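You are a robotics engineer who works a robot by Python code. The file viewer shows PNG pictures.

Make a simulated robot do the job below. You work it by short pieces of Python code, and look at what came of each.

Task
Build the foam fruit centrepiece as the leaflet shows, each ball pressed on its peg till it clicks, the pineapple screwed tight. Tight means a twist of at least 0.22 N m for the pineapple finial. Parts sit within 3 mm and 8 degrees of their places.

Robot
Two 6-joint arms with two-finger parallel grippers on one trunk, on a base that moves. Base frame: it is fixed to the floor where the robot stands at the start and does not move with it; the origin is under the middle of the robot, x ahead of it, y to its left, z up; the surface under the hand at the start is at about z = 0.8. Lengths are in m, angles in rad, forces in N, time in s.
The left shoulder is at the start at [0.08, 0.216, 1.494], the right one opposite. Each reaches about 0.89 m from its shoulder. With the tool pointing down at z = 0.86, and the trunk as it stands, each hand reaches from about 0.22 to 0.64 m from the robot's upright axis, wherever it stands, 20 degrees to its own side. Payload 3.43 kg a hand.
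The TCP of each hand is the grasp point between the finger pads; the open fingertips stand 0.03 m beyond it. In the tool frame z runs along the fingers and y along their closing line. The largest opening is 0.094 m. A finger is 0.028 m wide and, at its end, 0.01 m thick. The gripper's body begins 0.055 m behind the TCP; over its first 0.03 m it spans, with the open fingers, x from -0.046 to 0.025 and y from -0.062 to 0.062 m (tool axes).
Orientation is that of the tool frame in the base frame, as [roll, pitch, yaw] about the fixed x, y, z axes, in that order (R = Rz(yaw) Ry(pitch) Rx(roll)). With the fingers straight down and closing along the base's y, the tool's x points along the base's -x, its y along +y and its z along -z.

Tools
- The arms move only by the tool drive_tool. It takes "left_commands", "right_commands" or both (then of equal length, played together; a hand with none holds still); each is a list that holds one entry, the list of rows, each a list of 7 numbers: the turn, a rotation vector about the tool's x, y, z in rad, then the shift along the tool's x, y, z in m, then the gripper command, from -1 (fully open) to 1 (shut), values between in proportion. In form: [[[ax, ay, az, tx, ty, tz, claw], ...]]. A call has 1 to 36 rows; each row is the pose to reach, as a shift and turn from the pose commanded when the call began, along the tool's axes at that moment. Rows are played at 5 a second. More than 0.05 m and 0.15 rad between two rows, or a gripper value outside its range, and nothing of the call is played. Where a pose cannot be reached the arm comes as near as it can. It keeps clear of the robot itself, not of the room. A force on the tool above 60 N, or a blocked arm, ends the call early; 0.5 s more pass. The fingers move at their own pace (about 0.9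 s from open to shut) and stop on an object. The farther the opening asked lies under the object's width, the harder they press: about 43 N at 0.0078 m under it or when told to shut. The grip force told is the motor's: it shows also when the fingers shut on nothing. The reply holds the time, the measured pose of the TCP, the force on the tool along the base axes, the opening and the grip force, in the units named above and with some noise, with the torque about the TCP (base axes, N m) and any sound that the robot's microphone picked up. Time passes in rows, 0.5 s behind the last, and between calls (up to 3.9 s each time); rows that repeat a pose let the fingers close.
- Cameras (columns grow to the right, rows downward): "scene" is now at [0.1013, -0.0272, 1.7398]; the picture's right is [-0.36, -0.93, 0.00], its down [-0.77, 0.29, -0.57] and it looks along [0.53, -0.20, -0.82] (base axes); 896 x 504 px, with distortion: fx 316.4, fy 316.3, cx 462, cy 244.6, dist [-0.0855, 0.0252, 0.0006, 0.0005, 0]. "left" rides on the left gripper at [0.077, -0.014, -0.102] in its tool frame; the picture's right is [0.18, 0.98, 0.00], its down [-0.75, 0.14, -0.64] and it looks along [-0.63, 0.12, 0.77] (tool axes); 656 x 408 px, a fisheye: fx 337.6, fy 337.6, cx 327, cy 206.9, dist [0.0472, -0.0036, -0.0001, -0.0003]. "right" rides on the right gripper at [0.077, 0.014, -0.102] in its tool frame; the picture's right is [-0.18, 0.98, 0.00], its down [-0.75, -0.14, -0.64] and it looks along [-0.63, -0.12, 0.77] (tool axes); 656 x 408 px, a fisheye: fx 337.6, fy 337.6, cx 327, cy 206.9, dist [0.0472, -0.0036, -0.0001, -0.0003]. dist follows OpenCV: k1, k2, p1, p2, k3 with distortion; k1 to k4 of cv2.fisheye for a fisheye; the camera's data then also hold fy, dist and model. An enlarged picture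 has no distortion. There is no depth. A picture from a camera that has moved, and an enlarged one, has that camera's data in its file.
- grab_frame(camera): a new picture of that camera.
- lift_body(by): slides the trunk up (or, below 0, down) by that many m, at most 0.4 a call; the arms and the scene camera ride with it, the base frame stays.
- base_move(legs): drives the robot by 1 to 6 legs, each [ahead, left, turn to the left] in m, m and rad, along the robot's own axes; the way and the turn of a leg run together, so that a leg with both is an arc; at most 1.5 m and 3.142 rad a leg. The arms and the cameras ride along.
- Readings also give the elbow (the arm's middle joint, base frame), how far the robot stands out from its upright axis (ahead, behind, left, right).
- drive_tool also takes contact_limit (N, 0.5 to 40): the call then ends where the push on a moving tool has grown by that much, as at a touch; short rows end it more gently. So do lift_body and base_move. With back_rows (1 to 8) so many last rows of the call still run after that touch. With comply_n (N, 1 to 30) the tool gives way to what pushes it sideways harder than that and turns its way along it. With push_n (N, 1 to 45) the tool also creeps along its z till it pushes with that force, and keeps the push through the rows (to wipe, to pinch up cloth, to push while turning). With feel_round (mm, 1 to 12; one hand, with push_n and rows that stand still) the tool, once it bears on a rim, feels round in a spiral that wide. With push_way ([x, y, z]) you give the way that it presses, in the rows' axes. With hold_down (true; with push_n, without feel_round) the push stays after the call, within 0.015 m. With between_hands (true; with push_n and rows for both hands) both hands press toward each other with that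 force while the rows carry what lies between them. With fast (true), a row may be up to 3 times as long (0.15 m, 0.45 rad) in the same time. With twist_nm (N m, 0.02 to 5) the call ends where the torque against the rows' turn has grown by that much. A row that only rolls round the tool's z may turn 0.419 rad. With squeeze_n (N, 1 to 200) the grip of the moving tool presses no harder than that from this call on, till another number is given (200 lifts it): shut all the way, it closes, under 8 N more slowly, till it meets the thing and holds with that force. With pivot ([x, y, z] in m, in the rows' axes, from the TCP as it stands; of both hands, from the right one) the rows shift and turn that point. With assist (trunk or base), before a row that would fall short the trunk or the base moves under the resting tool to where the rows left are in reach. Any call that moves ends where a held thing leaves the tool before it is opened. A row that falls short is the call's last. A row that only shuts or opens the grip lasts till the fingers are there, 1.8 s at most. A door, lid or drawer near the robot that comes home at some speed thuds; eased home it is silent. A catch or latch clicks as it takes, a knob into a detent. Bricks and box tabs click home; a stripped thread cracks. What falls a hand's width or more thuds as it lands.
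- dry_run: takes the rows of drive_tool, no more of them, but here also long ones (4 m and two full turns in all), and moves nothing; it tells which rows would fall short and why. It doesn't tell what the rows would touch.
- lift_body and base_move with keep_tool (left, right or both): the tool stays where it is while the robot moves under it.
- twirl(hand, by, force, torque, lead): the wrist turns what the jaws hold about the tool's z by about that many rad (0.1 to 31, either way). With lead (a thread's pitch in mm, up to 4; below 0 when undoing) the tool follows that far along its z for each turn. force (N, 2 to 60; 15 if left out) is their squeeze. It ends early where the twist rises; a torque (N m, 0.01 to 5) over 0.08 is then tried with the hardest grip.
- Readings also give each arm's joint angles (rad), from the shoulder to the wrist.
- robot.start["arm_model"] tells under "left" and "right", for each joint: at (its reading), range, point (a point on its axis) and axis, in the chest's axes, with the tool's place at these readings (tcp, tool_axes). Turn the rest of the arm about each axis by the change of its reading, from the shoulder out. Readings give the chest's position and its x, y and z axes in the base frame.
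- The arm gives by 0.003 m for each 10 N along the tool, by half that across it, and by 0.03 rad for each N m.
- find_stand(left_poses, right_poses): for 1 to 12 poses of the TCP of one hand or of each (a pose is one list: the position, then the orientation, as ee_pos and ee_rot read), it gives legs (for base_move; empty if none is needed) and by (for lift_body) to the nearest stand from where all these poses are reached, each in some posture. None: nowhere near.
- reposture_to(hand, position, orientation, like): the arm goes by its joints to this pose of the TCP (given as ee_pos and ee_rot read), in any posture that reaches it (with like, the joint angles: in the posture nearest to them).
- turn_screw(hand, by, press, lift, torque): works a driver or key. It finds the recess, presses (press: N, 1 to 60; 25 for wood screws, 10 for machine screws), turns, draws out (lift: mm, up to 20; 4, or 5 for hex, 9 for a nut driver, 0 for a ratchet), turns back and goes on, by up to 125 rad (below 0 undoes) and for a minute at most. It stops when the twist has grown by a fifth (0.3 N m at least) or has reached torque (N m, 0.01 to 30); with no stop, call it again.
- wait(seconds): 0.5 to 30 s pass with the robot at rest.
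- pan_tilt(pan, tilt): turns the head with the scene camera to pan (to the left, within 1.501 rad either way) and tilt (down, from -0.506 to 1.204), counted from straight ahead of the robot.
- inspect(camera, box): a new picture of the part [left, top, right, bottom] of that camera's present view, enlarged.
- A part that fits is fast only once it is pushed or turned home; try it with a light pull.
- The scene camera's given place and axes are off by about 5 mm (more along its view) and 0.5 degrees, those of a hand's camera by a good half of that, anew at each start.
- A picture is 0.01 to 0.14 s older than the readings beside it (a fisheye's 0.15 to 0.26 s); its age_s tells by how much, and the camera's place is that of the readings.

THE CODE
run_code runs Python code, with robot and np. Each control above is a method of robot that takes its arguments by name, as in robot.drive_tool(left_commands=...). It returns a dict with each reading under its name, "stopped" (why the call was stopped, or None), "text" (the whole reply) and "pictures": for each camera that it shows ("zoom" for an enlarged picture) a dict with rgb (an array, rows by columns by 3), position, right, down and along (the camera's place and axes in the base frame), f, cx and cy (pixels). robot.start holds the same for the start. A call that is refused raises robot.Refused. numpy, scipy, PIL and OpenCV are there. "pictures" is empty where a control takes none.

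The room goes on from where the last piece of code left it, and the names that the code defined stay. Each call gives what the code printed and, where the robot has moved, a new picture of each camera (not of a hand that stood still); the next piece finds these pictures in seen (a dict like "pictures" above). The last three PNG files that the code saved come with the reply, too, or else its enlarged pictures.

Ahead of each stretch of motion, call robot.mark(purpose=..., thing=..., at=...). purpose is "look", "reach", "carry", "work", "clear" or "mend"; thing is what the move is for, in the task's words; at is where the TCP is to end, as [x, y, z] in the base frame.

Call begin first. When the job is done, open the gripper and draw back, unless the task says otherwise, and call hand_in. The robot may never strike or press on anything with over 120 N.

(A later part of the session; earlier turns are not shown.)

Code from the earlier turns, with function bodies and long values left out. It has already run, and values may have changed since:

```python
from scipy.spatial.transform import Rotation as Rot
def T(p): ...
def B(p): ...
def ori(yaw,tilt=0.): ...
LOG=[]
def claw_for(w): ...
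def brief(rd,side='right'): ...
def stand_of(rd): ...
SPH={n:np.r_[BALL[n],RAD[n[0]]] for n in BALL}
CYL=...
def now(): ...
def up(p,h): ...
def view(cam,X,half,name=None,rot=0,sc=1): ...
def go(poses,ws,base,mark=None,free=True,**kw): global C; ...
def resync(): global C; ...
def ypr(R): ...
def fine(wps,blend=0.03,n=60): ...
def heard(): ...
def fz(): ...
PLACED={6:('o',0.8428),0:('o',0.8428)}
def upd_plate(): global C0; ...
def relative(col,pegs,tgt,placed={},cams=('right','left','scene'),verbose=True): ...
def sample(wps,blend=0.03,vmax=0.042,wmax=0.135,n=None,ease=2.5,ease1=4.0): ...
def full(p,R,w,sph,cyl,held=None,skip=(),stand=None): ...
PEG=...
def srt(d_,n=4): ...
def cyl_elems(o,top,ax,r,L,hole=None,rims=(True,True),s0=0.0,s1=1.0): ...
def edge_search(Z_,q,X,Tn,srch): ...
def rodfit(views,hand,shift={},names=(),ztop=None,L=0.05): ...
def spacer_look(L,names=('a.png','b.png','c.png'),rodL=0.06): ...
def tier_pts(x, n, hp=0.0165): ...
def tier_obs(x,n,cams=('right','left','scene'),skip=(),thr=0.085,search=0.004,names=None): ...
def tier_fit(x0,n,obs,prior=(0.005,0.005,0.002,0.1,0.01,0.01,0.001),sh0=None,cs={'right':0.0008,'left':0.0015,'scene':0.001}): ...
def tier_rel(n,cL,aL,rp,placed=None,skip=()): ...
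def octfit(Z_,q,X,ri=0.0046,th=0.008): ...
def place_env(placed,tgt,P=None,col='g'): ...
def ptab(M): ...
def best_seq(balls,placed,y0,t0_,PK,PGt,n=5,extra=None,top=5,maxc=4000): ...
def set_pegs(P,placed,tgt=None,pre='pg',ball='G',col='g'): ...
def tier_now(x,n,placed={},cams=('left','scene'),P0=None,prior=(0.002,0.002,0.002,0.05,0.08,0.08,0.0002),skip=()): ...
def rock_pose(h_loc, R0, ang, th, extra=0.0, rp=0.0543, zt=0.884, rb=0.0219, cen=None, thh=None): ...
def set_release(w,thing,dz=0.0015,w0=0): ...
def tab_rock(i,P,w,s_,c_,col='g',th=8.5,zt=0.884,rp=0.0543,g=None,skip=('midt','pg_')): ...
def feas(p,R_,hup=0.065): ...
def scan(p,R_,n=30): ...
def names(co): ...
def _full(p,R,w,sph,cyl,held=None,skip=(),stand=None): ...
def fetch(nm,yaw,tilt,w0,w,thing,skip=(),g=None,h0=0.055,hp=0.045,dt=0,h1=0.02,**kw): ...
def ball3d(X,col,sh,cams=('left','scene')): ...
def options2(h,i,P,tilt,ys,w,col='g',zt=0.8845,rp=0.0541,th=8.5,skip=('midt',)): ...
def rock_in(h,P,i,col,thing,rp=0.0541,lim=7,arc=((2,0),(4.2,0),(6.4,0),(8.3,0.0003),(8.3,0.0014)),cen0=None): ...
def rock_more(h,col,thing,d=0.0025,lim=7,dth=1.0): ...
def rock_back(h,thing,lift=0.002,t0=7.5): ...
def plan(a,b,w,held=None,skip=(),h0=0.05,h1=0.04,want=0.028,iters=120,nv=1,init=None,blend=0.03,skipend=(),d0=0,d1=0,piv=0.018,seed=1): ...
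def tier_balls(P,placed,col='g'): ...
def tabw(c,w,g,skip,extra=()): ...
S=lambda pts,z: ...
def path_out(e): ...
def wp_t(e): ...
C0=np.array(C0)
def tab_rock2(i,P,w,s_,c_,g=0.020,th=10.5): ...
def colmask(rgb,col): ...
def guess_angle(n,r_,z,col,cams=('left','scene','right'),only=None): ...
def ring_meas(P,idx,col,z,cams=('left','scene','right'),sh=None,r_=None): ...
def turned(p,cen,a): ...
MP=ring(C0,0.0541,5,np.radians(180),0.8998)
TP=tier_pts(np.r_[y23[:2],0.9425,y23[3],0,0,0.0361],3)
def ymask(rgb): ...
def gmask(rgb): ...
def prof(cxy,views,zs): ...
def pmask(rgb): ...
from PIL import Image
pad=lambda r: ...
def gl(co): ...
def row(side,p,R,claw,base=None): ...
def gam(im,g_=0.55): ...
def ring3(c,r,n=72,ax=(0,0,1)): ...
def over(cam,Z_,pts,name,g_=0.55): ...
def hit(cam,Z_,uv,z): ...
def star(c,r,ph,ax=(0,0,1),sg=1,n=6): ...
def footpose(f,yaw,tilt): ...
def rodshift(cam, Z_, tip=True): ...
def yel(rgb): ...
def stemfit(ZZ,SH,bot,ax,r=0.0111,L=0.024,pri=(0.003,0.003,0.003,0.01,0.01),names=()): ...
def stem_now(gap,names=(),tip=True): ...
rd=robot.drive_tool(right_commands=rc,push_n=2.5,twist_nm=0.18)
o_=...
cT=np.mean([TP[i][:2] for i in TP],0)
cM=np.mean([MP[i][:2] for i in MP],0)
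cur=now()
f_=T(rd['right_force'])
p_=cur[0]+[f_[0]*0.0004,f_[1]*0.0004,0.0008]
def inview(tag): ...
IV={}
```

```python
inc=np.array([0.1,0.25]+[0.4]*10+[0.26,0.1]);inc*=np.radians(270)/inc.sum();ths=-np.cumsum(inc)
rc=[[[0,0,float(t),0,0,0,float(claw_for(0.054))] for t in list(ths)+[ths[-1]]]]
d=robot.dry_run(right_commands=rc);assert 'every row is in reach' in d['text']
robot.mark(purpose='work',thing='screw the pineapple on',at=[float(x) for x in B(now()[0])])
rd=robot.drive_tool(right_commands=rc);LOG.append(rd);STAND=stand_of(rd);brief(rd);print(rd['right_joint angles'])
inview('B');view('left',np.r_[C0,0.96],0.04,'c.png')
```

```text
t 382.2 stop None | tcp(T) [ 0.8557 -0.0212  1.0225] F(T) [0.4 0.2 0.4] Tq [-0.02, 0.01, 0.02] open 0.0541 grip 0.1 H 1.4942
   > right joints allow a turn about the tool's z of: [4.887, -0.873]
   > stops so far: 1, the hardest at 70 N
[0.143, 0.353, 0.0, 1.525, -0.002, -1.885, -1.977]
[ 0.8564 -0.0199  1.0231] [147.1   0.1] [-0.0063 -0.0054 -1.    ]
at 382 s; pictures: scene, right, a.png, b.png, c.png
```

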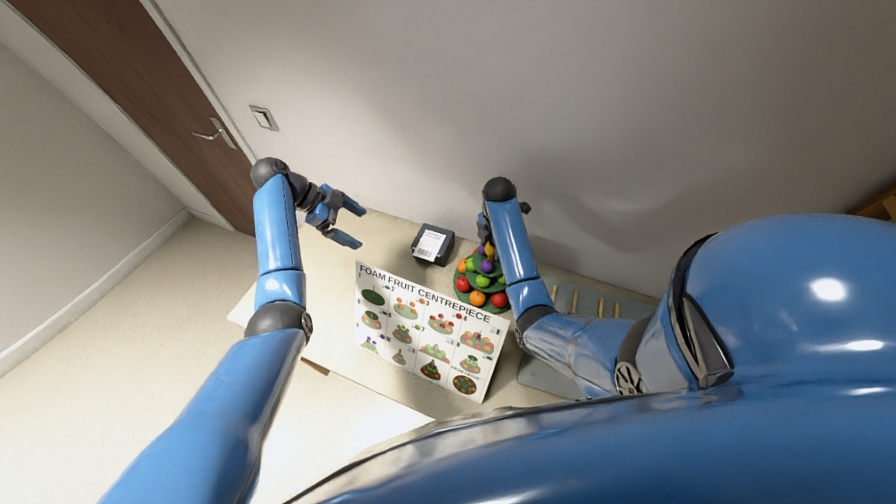

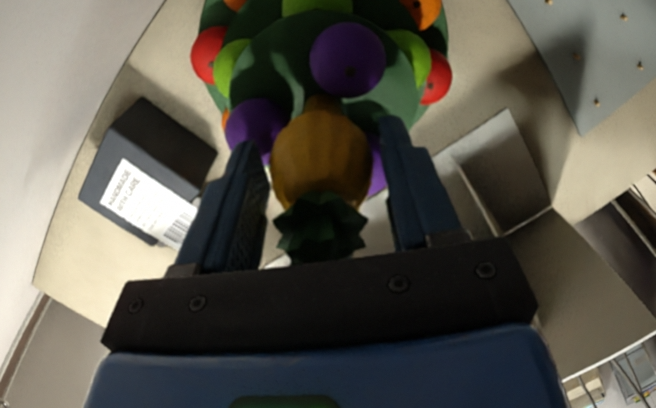

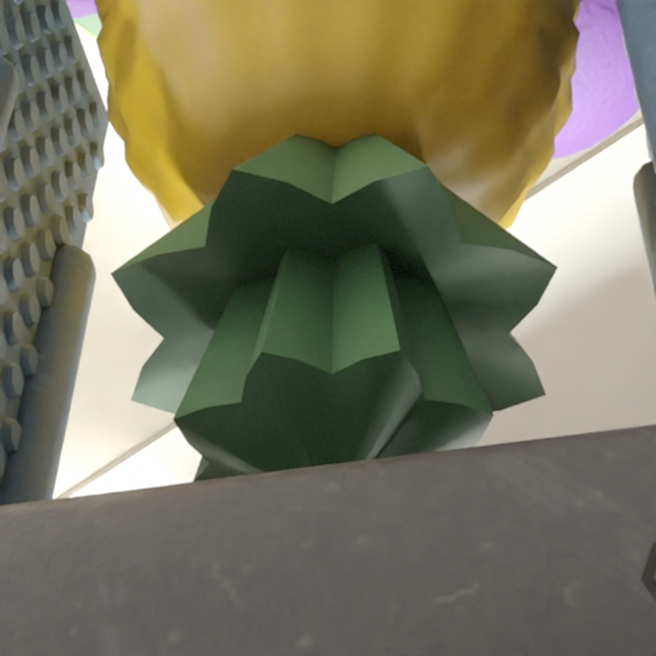

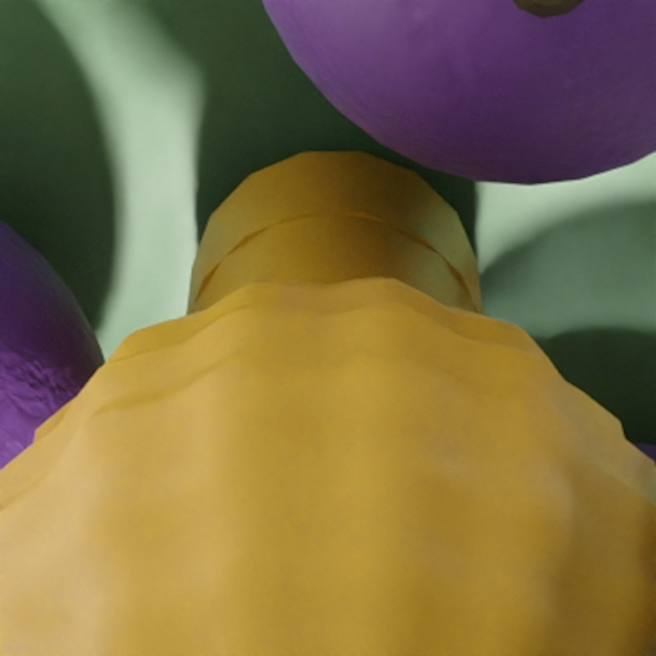

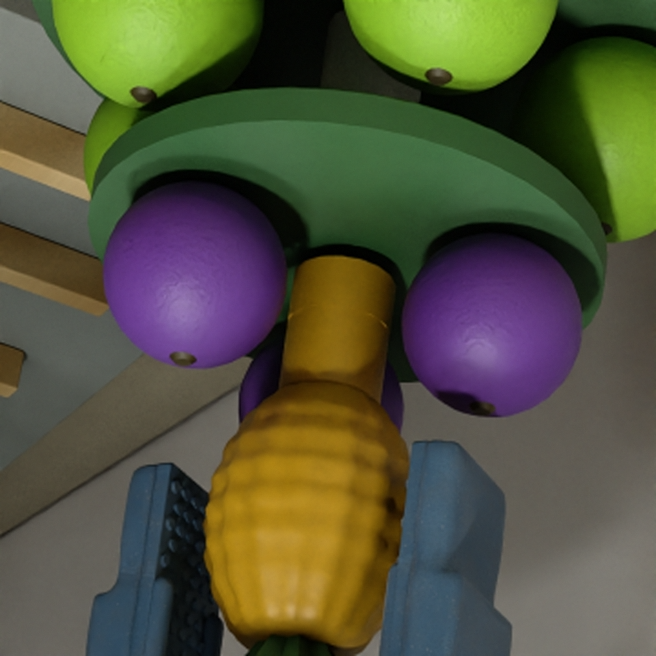

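```python
cur=now();Rc=Rot.from_rotvec(np.cross([0,0,-1],[0.0065,0.005,0])).as_matrix()
print((Rc@cur[1])[:,2].round(4))
pg=(cur[0]+[0.0003,-0.0005,0.0],Rc@cur[1])
go([pg,pg],[0.054,0],cur,('work','screw the pineapple on'),free=False,squeeze_n=12)
print(now()[0].round(4),now()[1][:,2].round(4),'F',fz().round(1))
ZL0=view('left',np.r_[C0,0.95],0.025,'c.png')
```

```text
[ 0.0002 -0.0004 -1.    ]
t 384.0 stop None | tcp(T) [ 0.8559 -0.0235  1.0235] F(T) [2.9 0.7 0.3] Tq [0.01, -0.01, 0.02] open 0.0428 grip 10.1 H 1.4947
   > right joints allow a turn about the tool's z of: [4.887, -0.873]
   > stops so far: 1, the hardest at 70 N
   meas-cmd [ 4.1 -1.4  7.6] [  -16.6     2.3 -1565.2]  meas-aim (array([ 0.4, -2.5,  0.5]), array([ 9. ,  2.7, -1.5]))
[ 0.8571 -0.0229  1.0237] [-0.0025  0.0086 -1.    ] F [2.9 0.7 0.3]
at 384 s; pictures: scene, right, c.png
```

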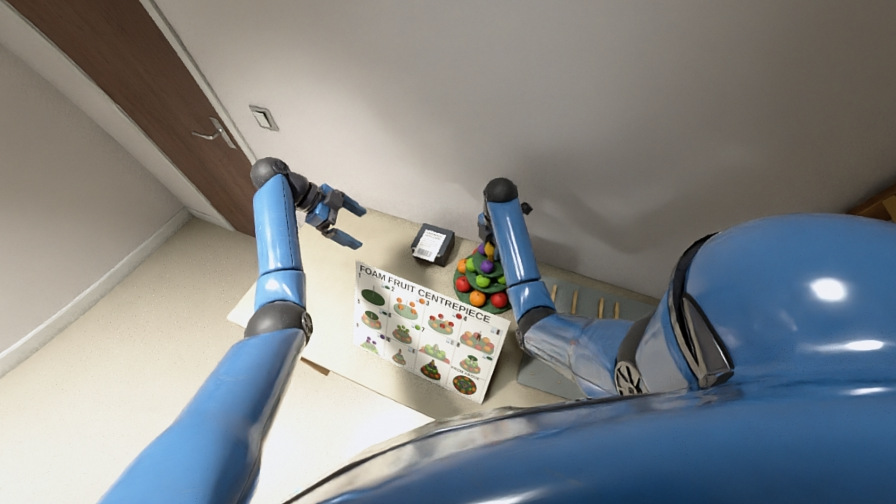

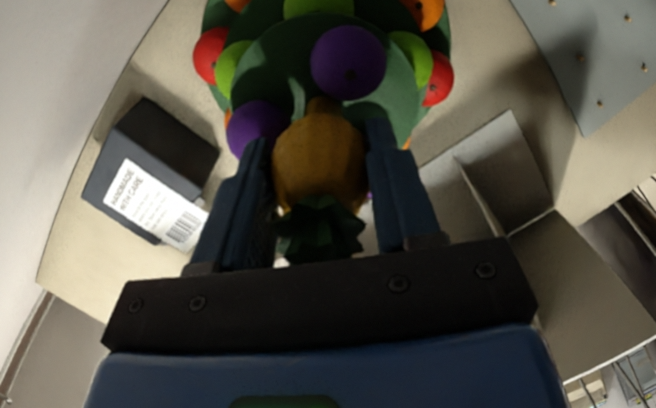

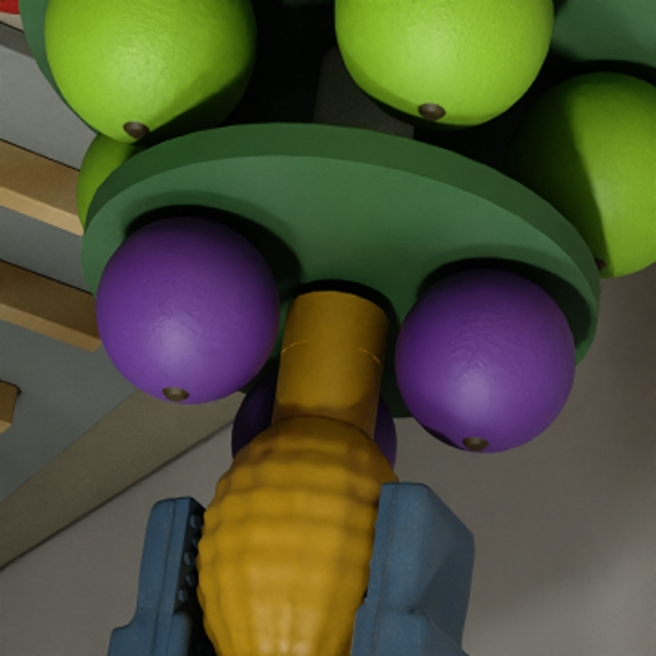

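```python
inview('C');print(rd['right_joint angles'])
o2,_=relative(None,PEG,np.r_[C0,0.84],PLACED);print(C0)
```

```text
[ 0.8571 -0.0229  1.0237] [147.    0.4] [-0.0025  0.0086 -1.    ]
[0.148, 0.346, 0.0, 1.536, 0.005, -1.878, -1.979]
right:B5,B1 left:B2,B4,B5,B3,B1 scene:B2,B4,B5,B3 | plate [ 0.3 -0.6] -0.1 cams [ 0.2 -0.4  0.5  0.2  2.1 -0.5 -0.3 -0.4  0. ] maxres 1.4
[ 0.8551 -0.0217]
at 384 s; pictures: a.png, b.png
```

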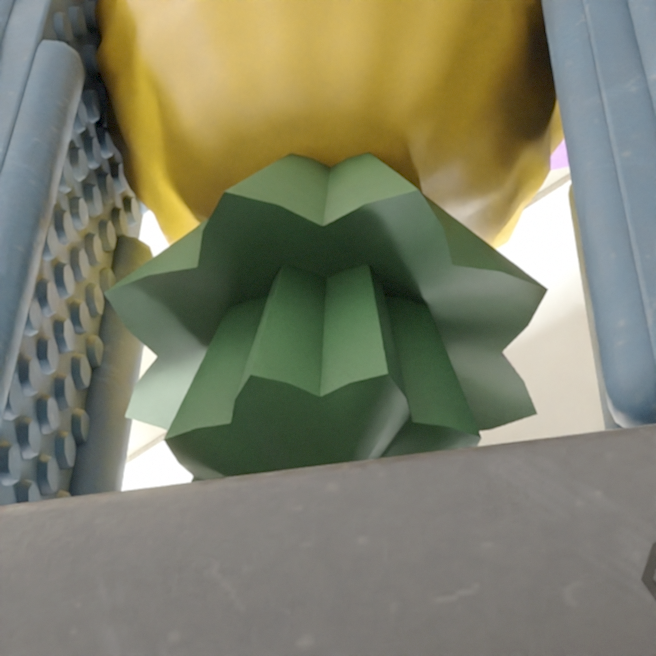

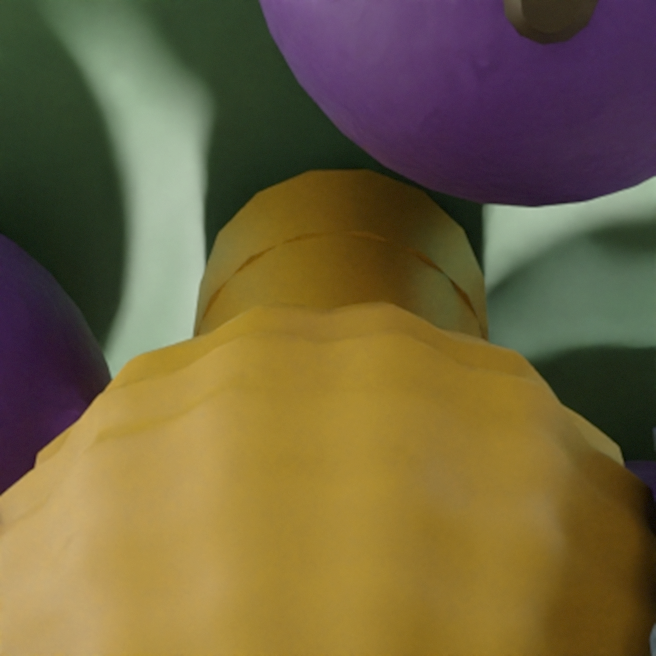

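```python
robot.mark(purpose='work',thing='screw the pineapple tight',at=[float(x) for x in B(now()[0]-[0,0,0.003])])
rd=robot.twirl(hand='right',by=20,force=12,torque=0.3,lead=1.25);LOG.append(rd);STAND=stand_of(rd)
print([l for l in rd['text'].split('\n') if not l.startswith(('left_','chest','head','stands'))])
print(now()[0].round(4))
view('left',np.r_[C0,0.93],0.09,'b.png');view('scene',np.r_[C0,0.9],0.12,'c.png')
```

```text
['clock: 449.1', 'right_ee_pos: [0.8393, -0.1624, 1.0182]', 'right_ee_rot: [3.131, -0.001, 1.234]', 'right_force: [-0.2, -0.9, 0.0]', 'right_mean force: [0.13, -0.2, -0.44]', 'right_torque: [-0.01, 0.02, -0.01]', 'right_opening: 0.0649', 'right_grip_force: 0.0', 'right_joint angles: [0.141, 0.34, 0.0, 1.534, -0.007, -1.866, 2.335]', 'right_elbow: [0.5533, -0.2931, 1.1651]', 'trunk travel left (down, up): [-0.826, 0.014]', 'robot x, y, heading: [0.2299, -0.2186, 0.567]', 'stops so far: 1, the hardest at 70 N', 'fingers rolled: 20.001', 'strokes: 7']
[ 0.854  -0.0221  1.0186]
at 449 s; pictures: scene, right, b.png, c.png
```

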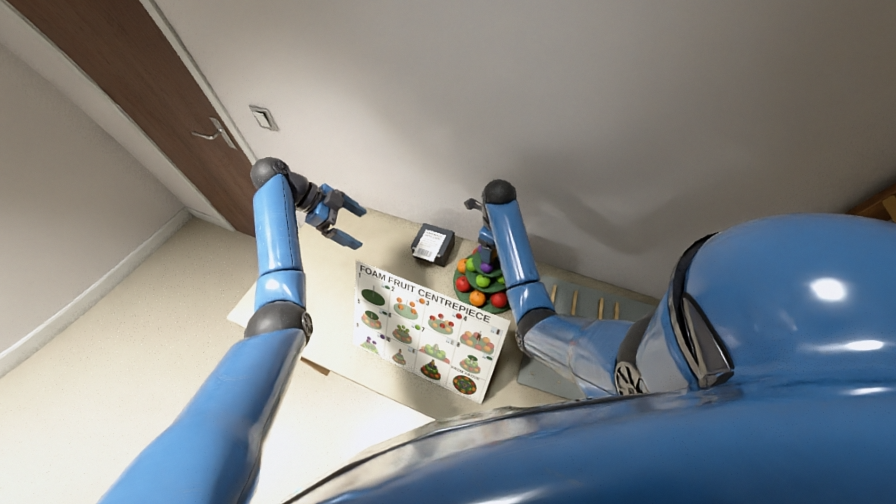

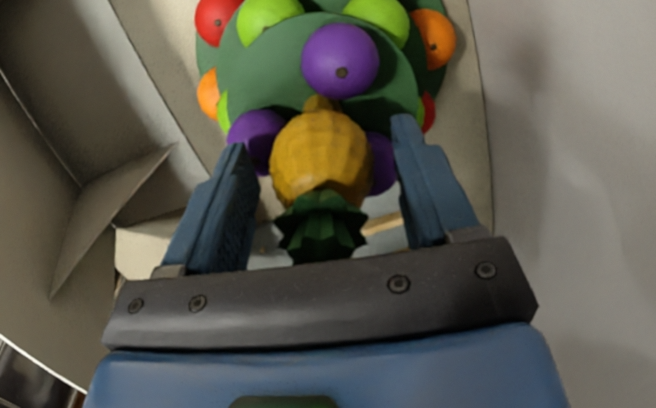

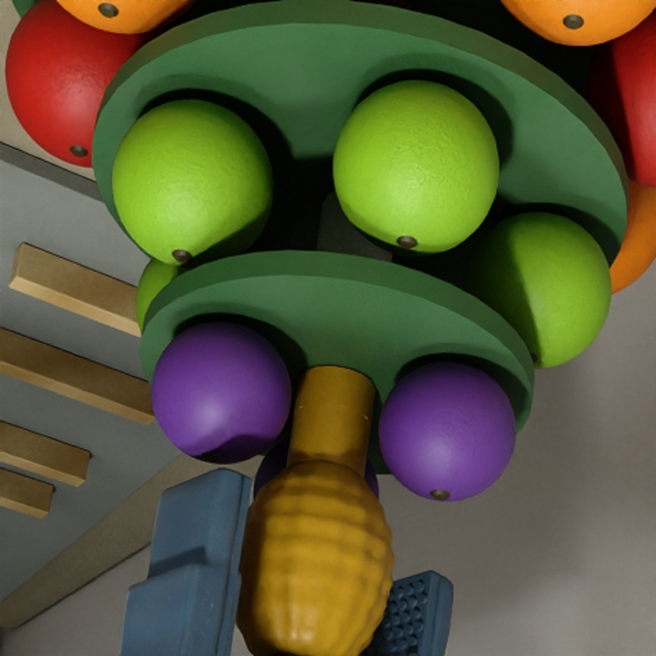

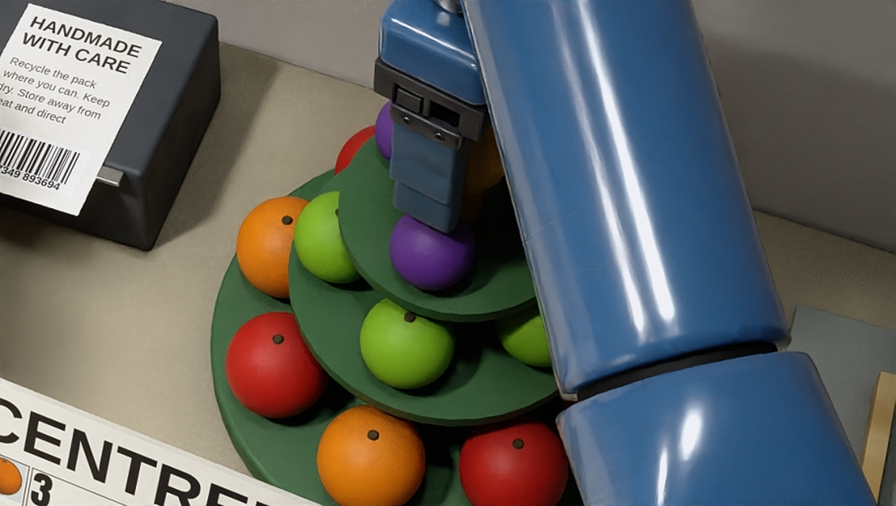

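```python
robot.mark(purpose='work',thing='screw the pineapple tight',at=[float(x) for x in B(now()[0]-[0,0,0.001])])
rd=robot.twirl(hand='right',by=7,force=12,torque=0.3,lead=1.0);LOG.append(rd);STAND=stand_of(rd)
print([l for l in rd['text'].split('\n') if not l.startswith(('left_','chest','head','stands'))])
view('scene',np.r_[C0,0.9],0.12,'c.png')
```

```text
['clock: 501.9', 'right_ee_pos: [0.8408, -0.1609, 1.019]', 'right_ee_rot: [-3.138, 0.006, -2.766]', 'right_force: [-0.2, 0.0, 0.7]', 'right_mean force: [0.05, 0.29, -0.11]', 'right_torque: [-0.03, 0.01, -0.01]', 'right_opening: 0.0649', 'right_grip_force: 0.0', 'right_joint angles: [0.141, 0.346, 0.0, 1.524, -0.003, -1.864, 0.054]', 'right_elbow: [0.5544, -0.292, 1.1667]', 'trunk travel left (down, up): [-0.826, 0.014]', 'robot x, y, heading: [0.2299, -0.2186, 0.567]', 'stops so far: 1, the hardest at 70 N', 'fingers rolled: 6.999', 'strokes: 5']
at 502 s; pictures: scene, right, c.png
```

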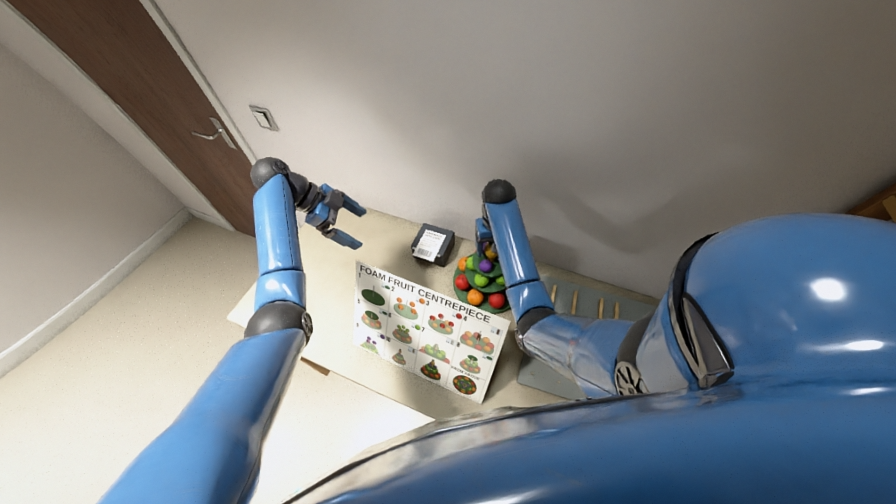

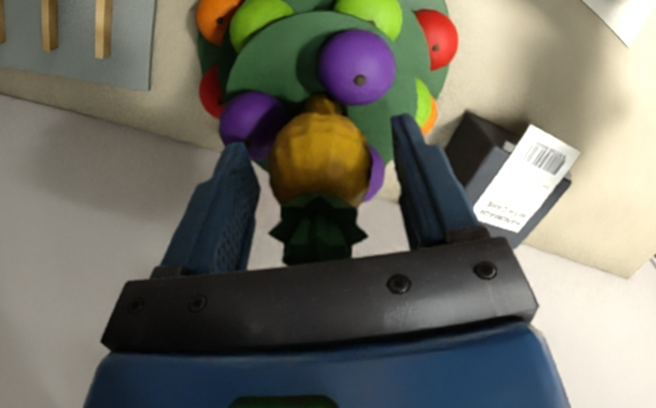

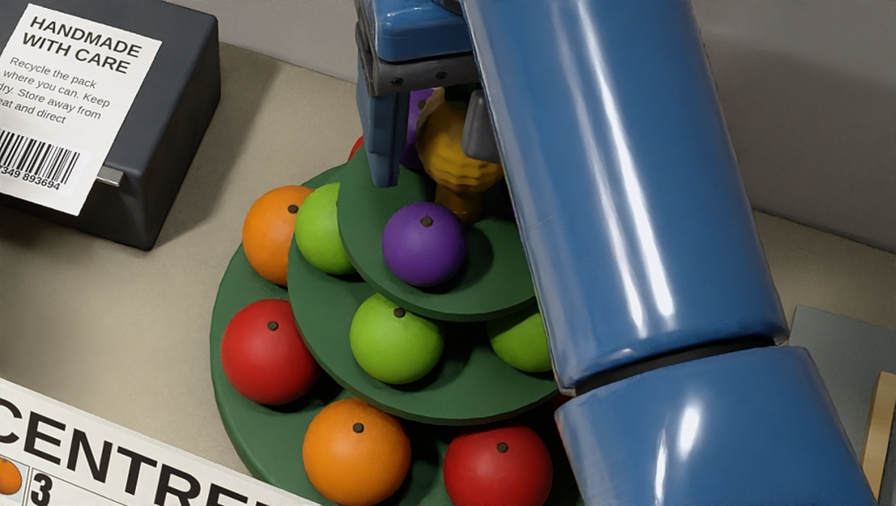

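```python
robot.mark(purpose='work',thing='screw the pineapple tight',at=[float(x) for x in B(now()[0])])
rd=robot.drive_tool(right_commands=[[[0,0,0,0,0,0,1.0]]*2],squeeze_n=42);print(rd['right_opening'],rd['right_force'],rd['right_torque'])
rc=[[[0,0,0,0,0,0,1.0]]*5+[[0,0,0.008*(i+1),0,0,0,1.0] for i in range(31)]]
rd=robot.drive_tool(right_commands=rc,push_n=14,twist_nm=0.27);LOG.append(rd);STAND=stand_of(rd)
print([l for l in rd['text'].split('\n') if not l.startswith(('left_','chest','head','stands'))])
view('scene',np.r_[C0,0.9],0.12,'c.png')
```

```text
0.0421 [-1.9, -1.0, 0.7] [-0.08, -0.02, -0.01]
['clock: 505.2', 'right_ee_pos: [0.8399, -0.1605, 1.0169]', 'right_ee_rot: [-3.139, 0.01, -2.766]', 'right_force: [-2.4, -0.9, 1.8]', 'right_torque: [-0.08, 0.07, 0.0]', 'right_opening: 0.0421', 'right_grip_force: 42.5', 'right_joint angles: [0.143, 0.344, 0.0, 1.524, -0.003, -1.857, 0.056]', 'right_elbow: [0.5518, -0.2939, 1.1657]', "right joints allow a turn about the tool's z of: [2.967, -2.967]", 'trunk travel left (down, up): [-0.826, 0.014]', 'robot x, y, heading: [0.2299, -0.2185, 0.567]', 'stops so far: 1, the hardest at 70 N', 'stopped in row 8 (right hand): the torque grew by the amount asked; the commanded pose is now the measured one']
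at 505 s; pictures: scene, right, c.png
```

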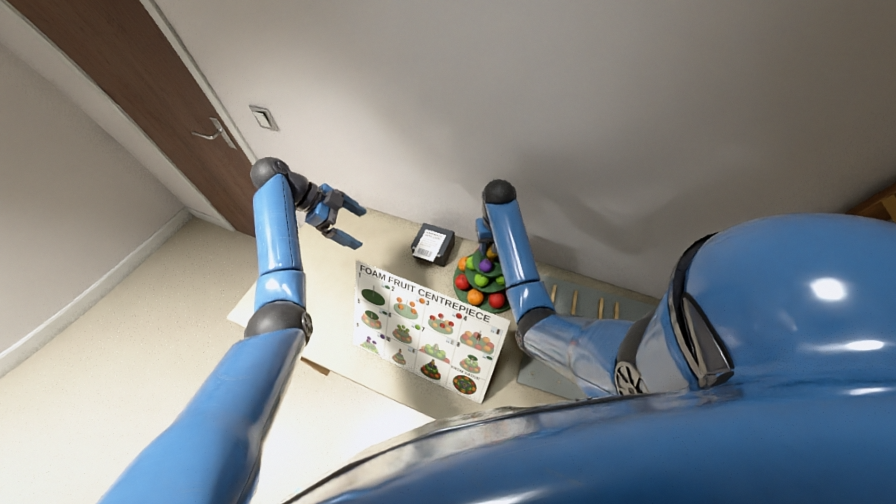

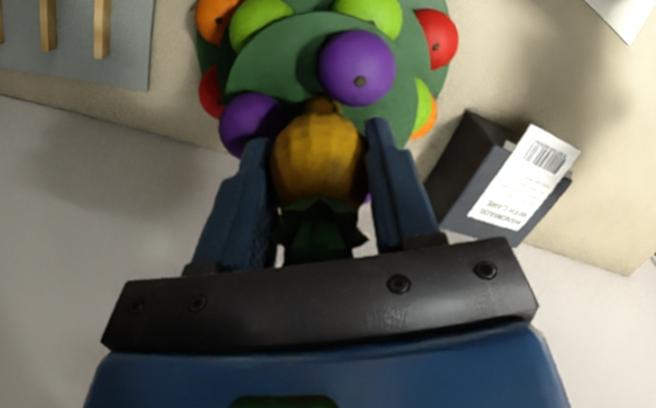

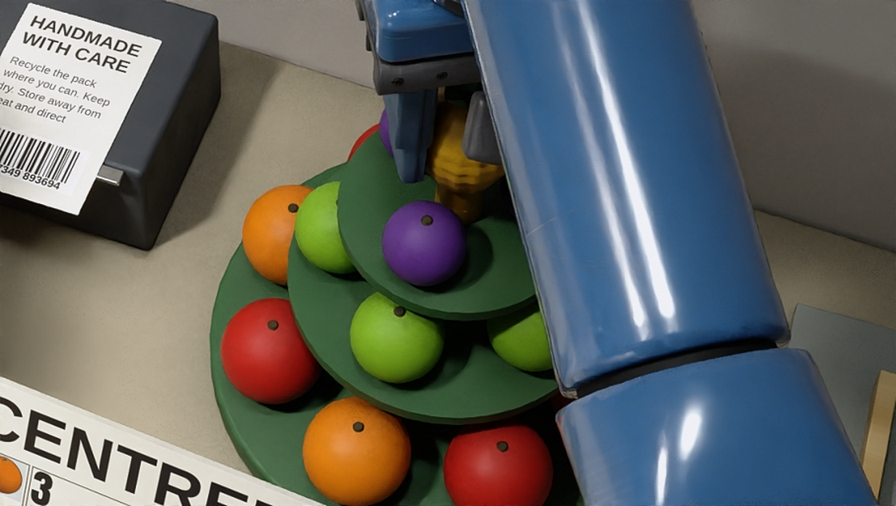

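```python
rc=[[[0,0,0,0,0,0,1.0]]*5+[[0,0,a,0,0,0,1.0] for a in [0.004,0.008,0.011,0.013]+[0.014]*7]]
rd=robot.drive_tool(right_commands=rc,push_n=14,hold_down=True);LOG.append(rd)
print([l for l in rd['text'].split('\n') if l.startswith(('right_f','right_t','right_j','right_m','heard','stopp'))])
r_=robot.wait(seconds=0.5);print(r_['right_force'],r_['right_torque'],r_['right_joint angles'])
```

```text
['right_force: [-4.3, -2.4, 14.9]', 'right_mean force: [-3.91, -2.71, 13.74]', 'right_torque: [0.01, 0.1, 0.21]', 'right_joint angles: [0.143, 0.347, 0.0, 1.513, -0.003, -1.852, 0.059]']
[-4.6, -2.1, 14.6] [-0.08, 0.04, 0.17] [0.143, 0.347, 0.0, 1.513, -0.003, -1.852, 0.059]
at 509 s; pictures: scene
```

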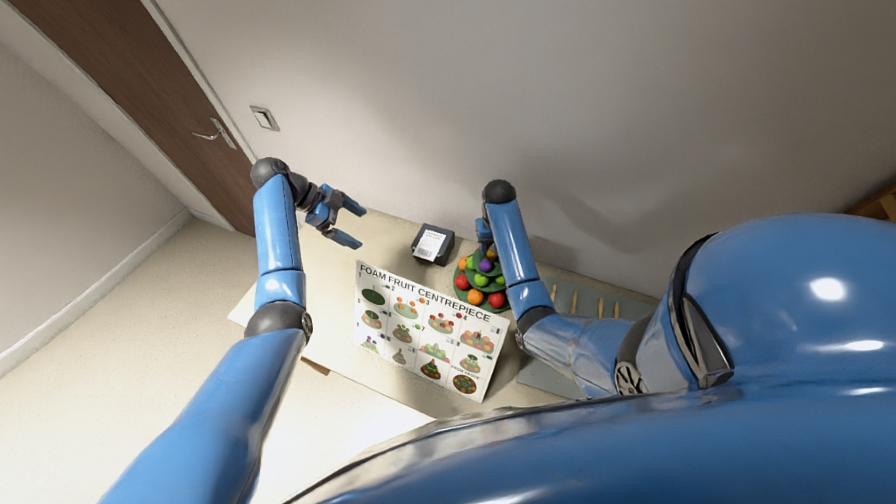

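```python
import time;t0=time.time();tq=0.19
for k in range(8):
    a=float(np.clip((0.33-tq)*0.08,0.006,0.014)*(1 if k<2 else 3))
    rc=[[[0,0,a*s,0,0,0,1.0] for s in (0.25,0.5,0.75,1,1,1,1)]]
    rd=robot.drive_tool(right_commands=rc,push_n=14,hold_down=True);LOG.append(rd);tq=rd['right_torque'][2]
    print(round(a,3),rd['right_force'],rd['right_torque'],rd['right_joint angles'][6],rd.get('heard'),rd['stopped'])
    if tq>=0.29 or time.time()-t0>40: break
r_=robot.wait(seconds=0.5);print(r_['right_force'],r_['right_torque'],r_['right_joint angles'])
```

```text
0.011 [-2.9, -3.3, 15.1] [-0.07, 0.14, 0.34] 0.07 None None
[-3.5, -2.2, 13.7] [-0.03, 0.13, 0.29] [0.143, 0.346, 0.0, 1.517, -0.003, -1.85, 0.072]
at 511 s; pictures: scene
```

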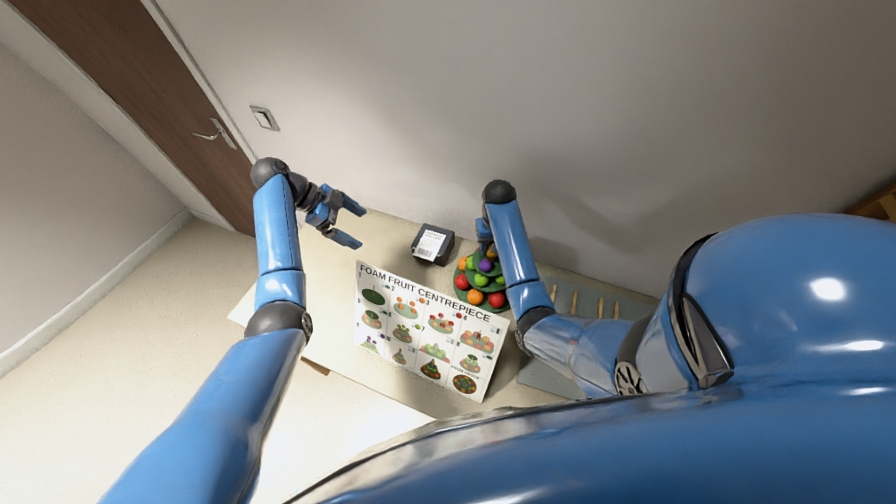

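```python
robot.mark(purpose='clear',thing='pineapple',at=[float(x) for x in B(now()[0])])
cw=float(claw_for(0.088))
rd=robot.drive_tool(right_commands=[[[0,0,-0.008,0,0,-0.004,1.0],[0,0,-0.014,0,0,-0.007,1.0],[0,0,-0.014,0,0,-0.007,cw]]]);LOG.append(rd);STAND=stand_of(rd);resync()
print(rd['right_opening'],rd['right_force'],now()[0].round(4),np.degrees(ypr(now()[1])))
CYL['pine']=[C0[0],C0[1],0.023,0.975,1.031];CYL['crown']=[C0[0],C0[1],0.018,1.03,1.059]
cur=now();y0=np.degrees(ypr(cur[1])[0]);best=None
for ye in (y0,60,75):
  for rise in (0.015,0.03):
    R1=ori(np.radians(ye),np.radians(4));A=(up(cur[0],rise),R1);Bq=(up(cur[0],rise+0.005)+R1[:,0]*[1,1,0]*0.055,R1);Cq=(np.array([0.83,-0.22,1.025]),ori(np.radians(ye),0))
    Wp=[cur,A,Bq,Cq];cl=sorted([min((v,k) for k,v in full(*p_,0.088,SPH,CYL).items()) for p_ in fine(Wp,n=30)])[0];print(ye,rise,cl)
    if best is None or cl[0]>best[0]+0.001: best=(cl[0],Wp)
if best[0]>0.018:
    go(sample(best[1],blend=0.015,vmax=0.03),0.088,cur,('clear','pineapple'),free=False)
view('left',np.r_[C0,0.95],0.13,'b.png');view('scene',np.r_[C0,0.92],0.15,'c.png')
```

```text
0.0882 [0.2, -0.7, -0.4] [ 0.8581 -0.0205  1.0171] [30.0939  0.4943]
30.093880377450983 0.015 (np.float64(0.01539159318177278), 'q6')
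30.093880377450983 0.03 (np.float64(0.014543308869870666), 'q6')
60 0.015 (np.float64(0.01539159318177278), 'q6')
60 0.03 (np.float64(0.013892912216470012), 'q6')
75 0.015 (np.float64(0.01539159318177278), 'q6')
75 0.03 (np.float64(0.013400370615811731), 'q6')
at 512 s; pictures: scene, right, b.png, c.png
```

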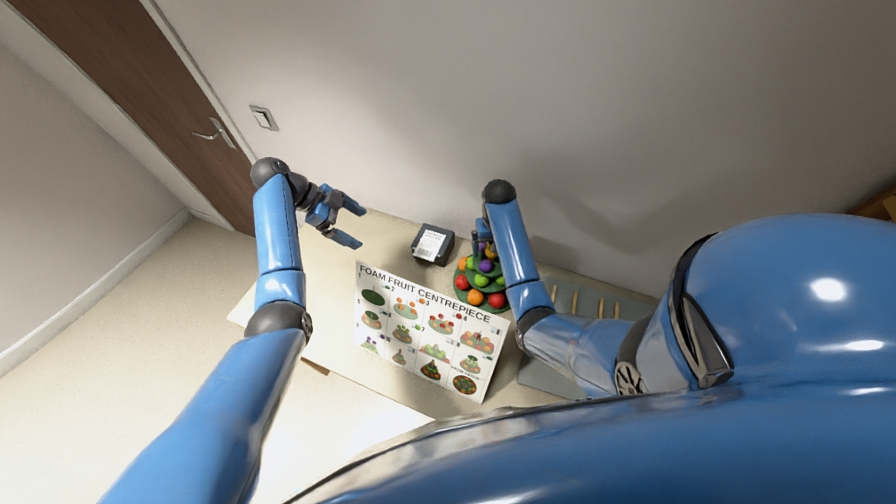

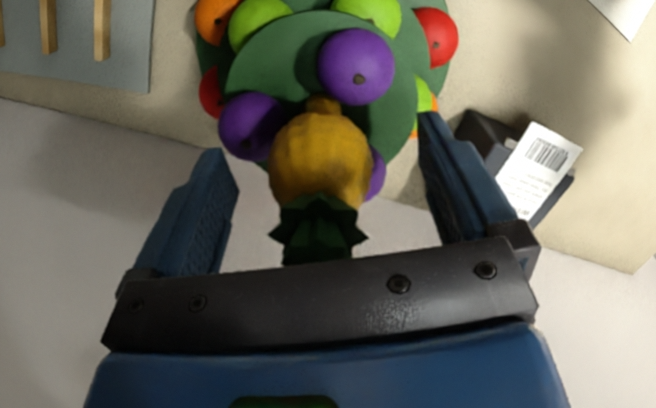

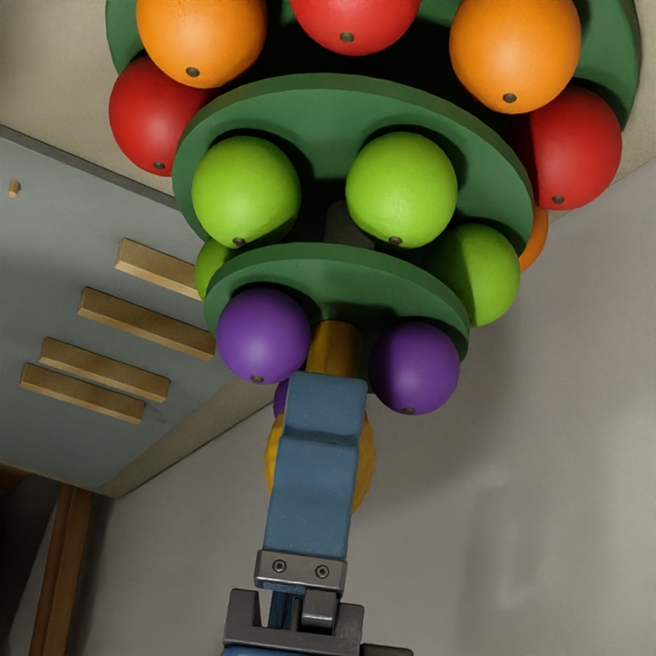

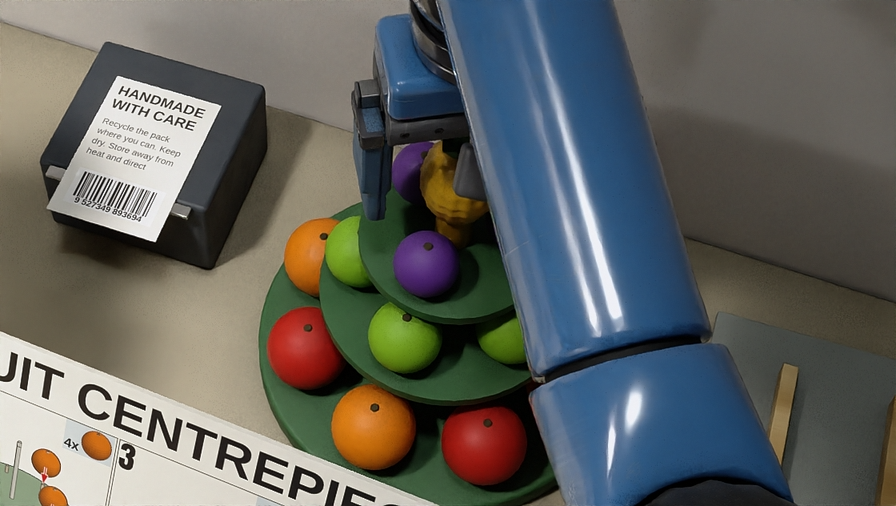

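```python
R1=ori(np.radians(75),0);A=(up(cur[0],0.016),ori(np.radians(60),0));Bq=(up(cur[0],0.018)+R1[:,0]*[1,1,0]*0.06,R1);Cq=(np.array([0.835,-0.24,1.0]),R1)
Wp=[cur,A,Bq,Cq];cl=sorted([min((v,k) for k,v in full(*p_,0.088,SPH,CYL).items() if k!='q6') for p_ in fine(Wp,n=30)])[0];print(cl)
if cl[0]>0.018: go(sample(Wp,blend=0.012,vmax=0.03),0.088,cur,('clear','pineapple'),free=False)
view('left',np.r_[C0,0.95],0.13,'b.png');view('scene',np.r_[C0,0.92],0.15,'c.png')
```

```text
(np.float64(0.024931280204921705), 'h:crown')
t 515.7 stop None | tcp(T) [ 0.8358 -0.2413  1.0003] F(T) [-0.2  0.4  0.4] Tq [0.01, 0.02, 0.0] open 0.0882 grip 0.0 H 1.4948
   > right joints allow a turn about the tool's z of: [4.189, -1.745]
   > stops so far: 1, the hardest at 70 N
   meas-cmd [ 4.9 -0.5  6.4] [-4.5 -0.3  5.2]  meas-aim (array([ 1.1, -0.4, -0.9]), array([-0.3,  3.8,  2.5]))
at 516 s; pictures: scene, right, b.png, c.png
```

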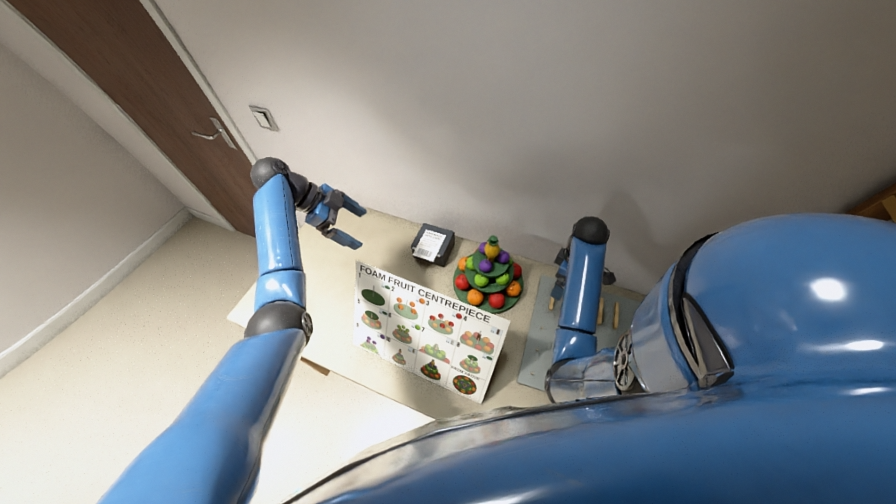

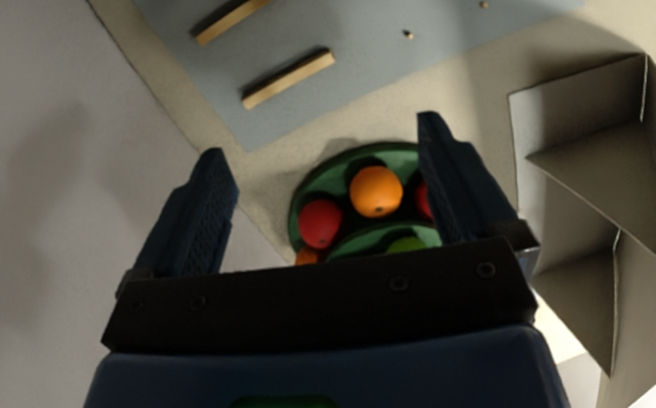

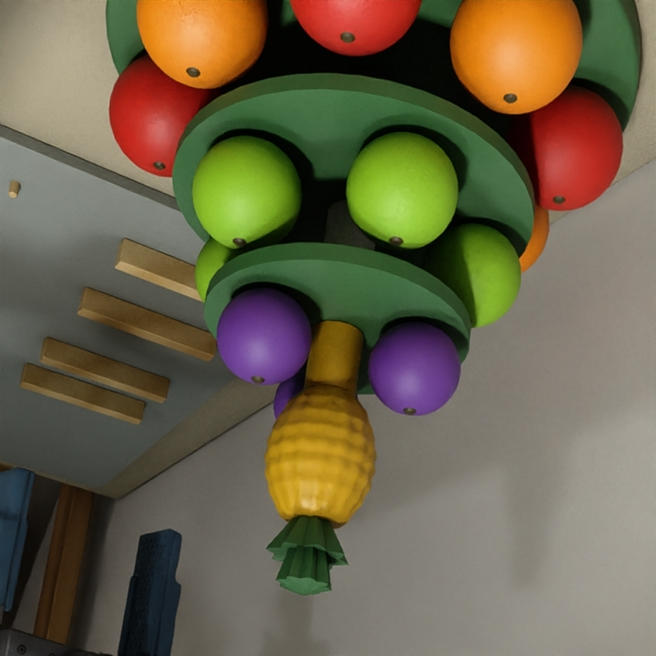

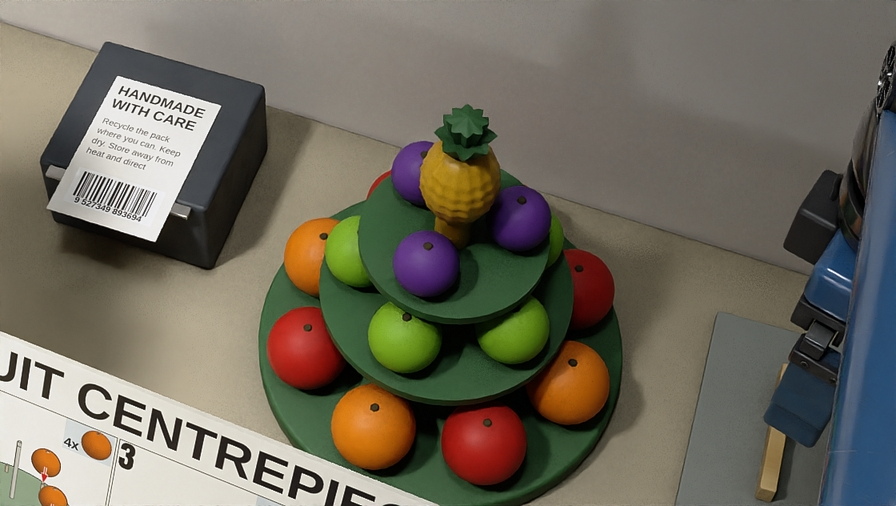

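Request:
hand_in()

```text
Handed in.
```

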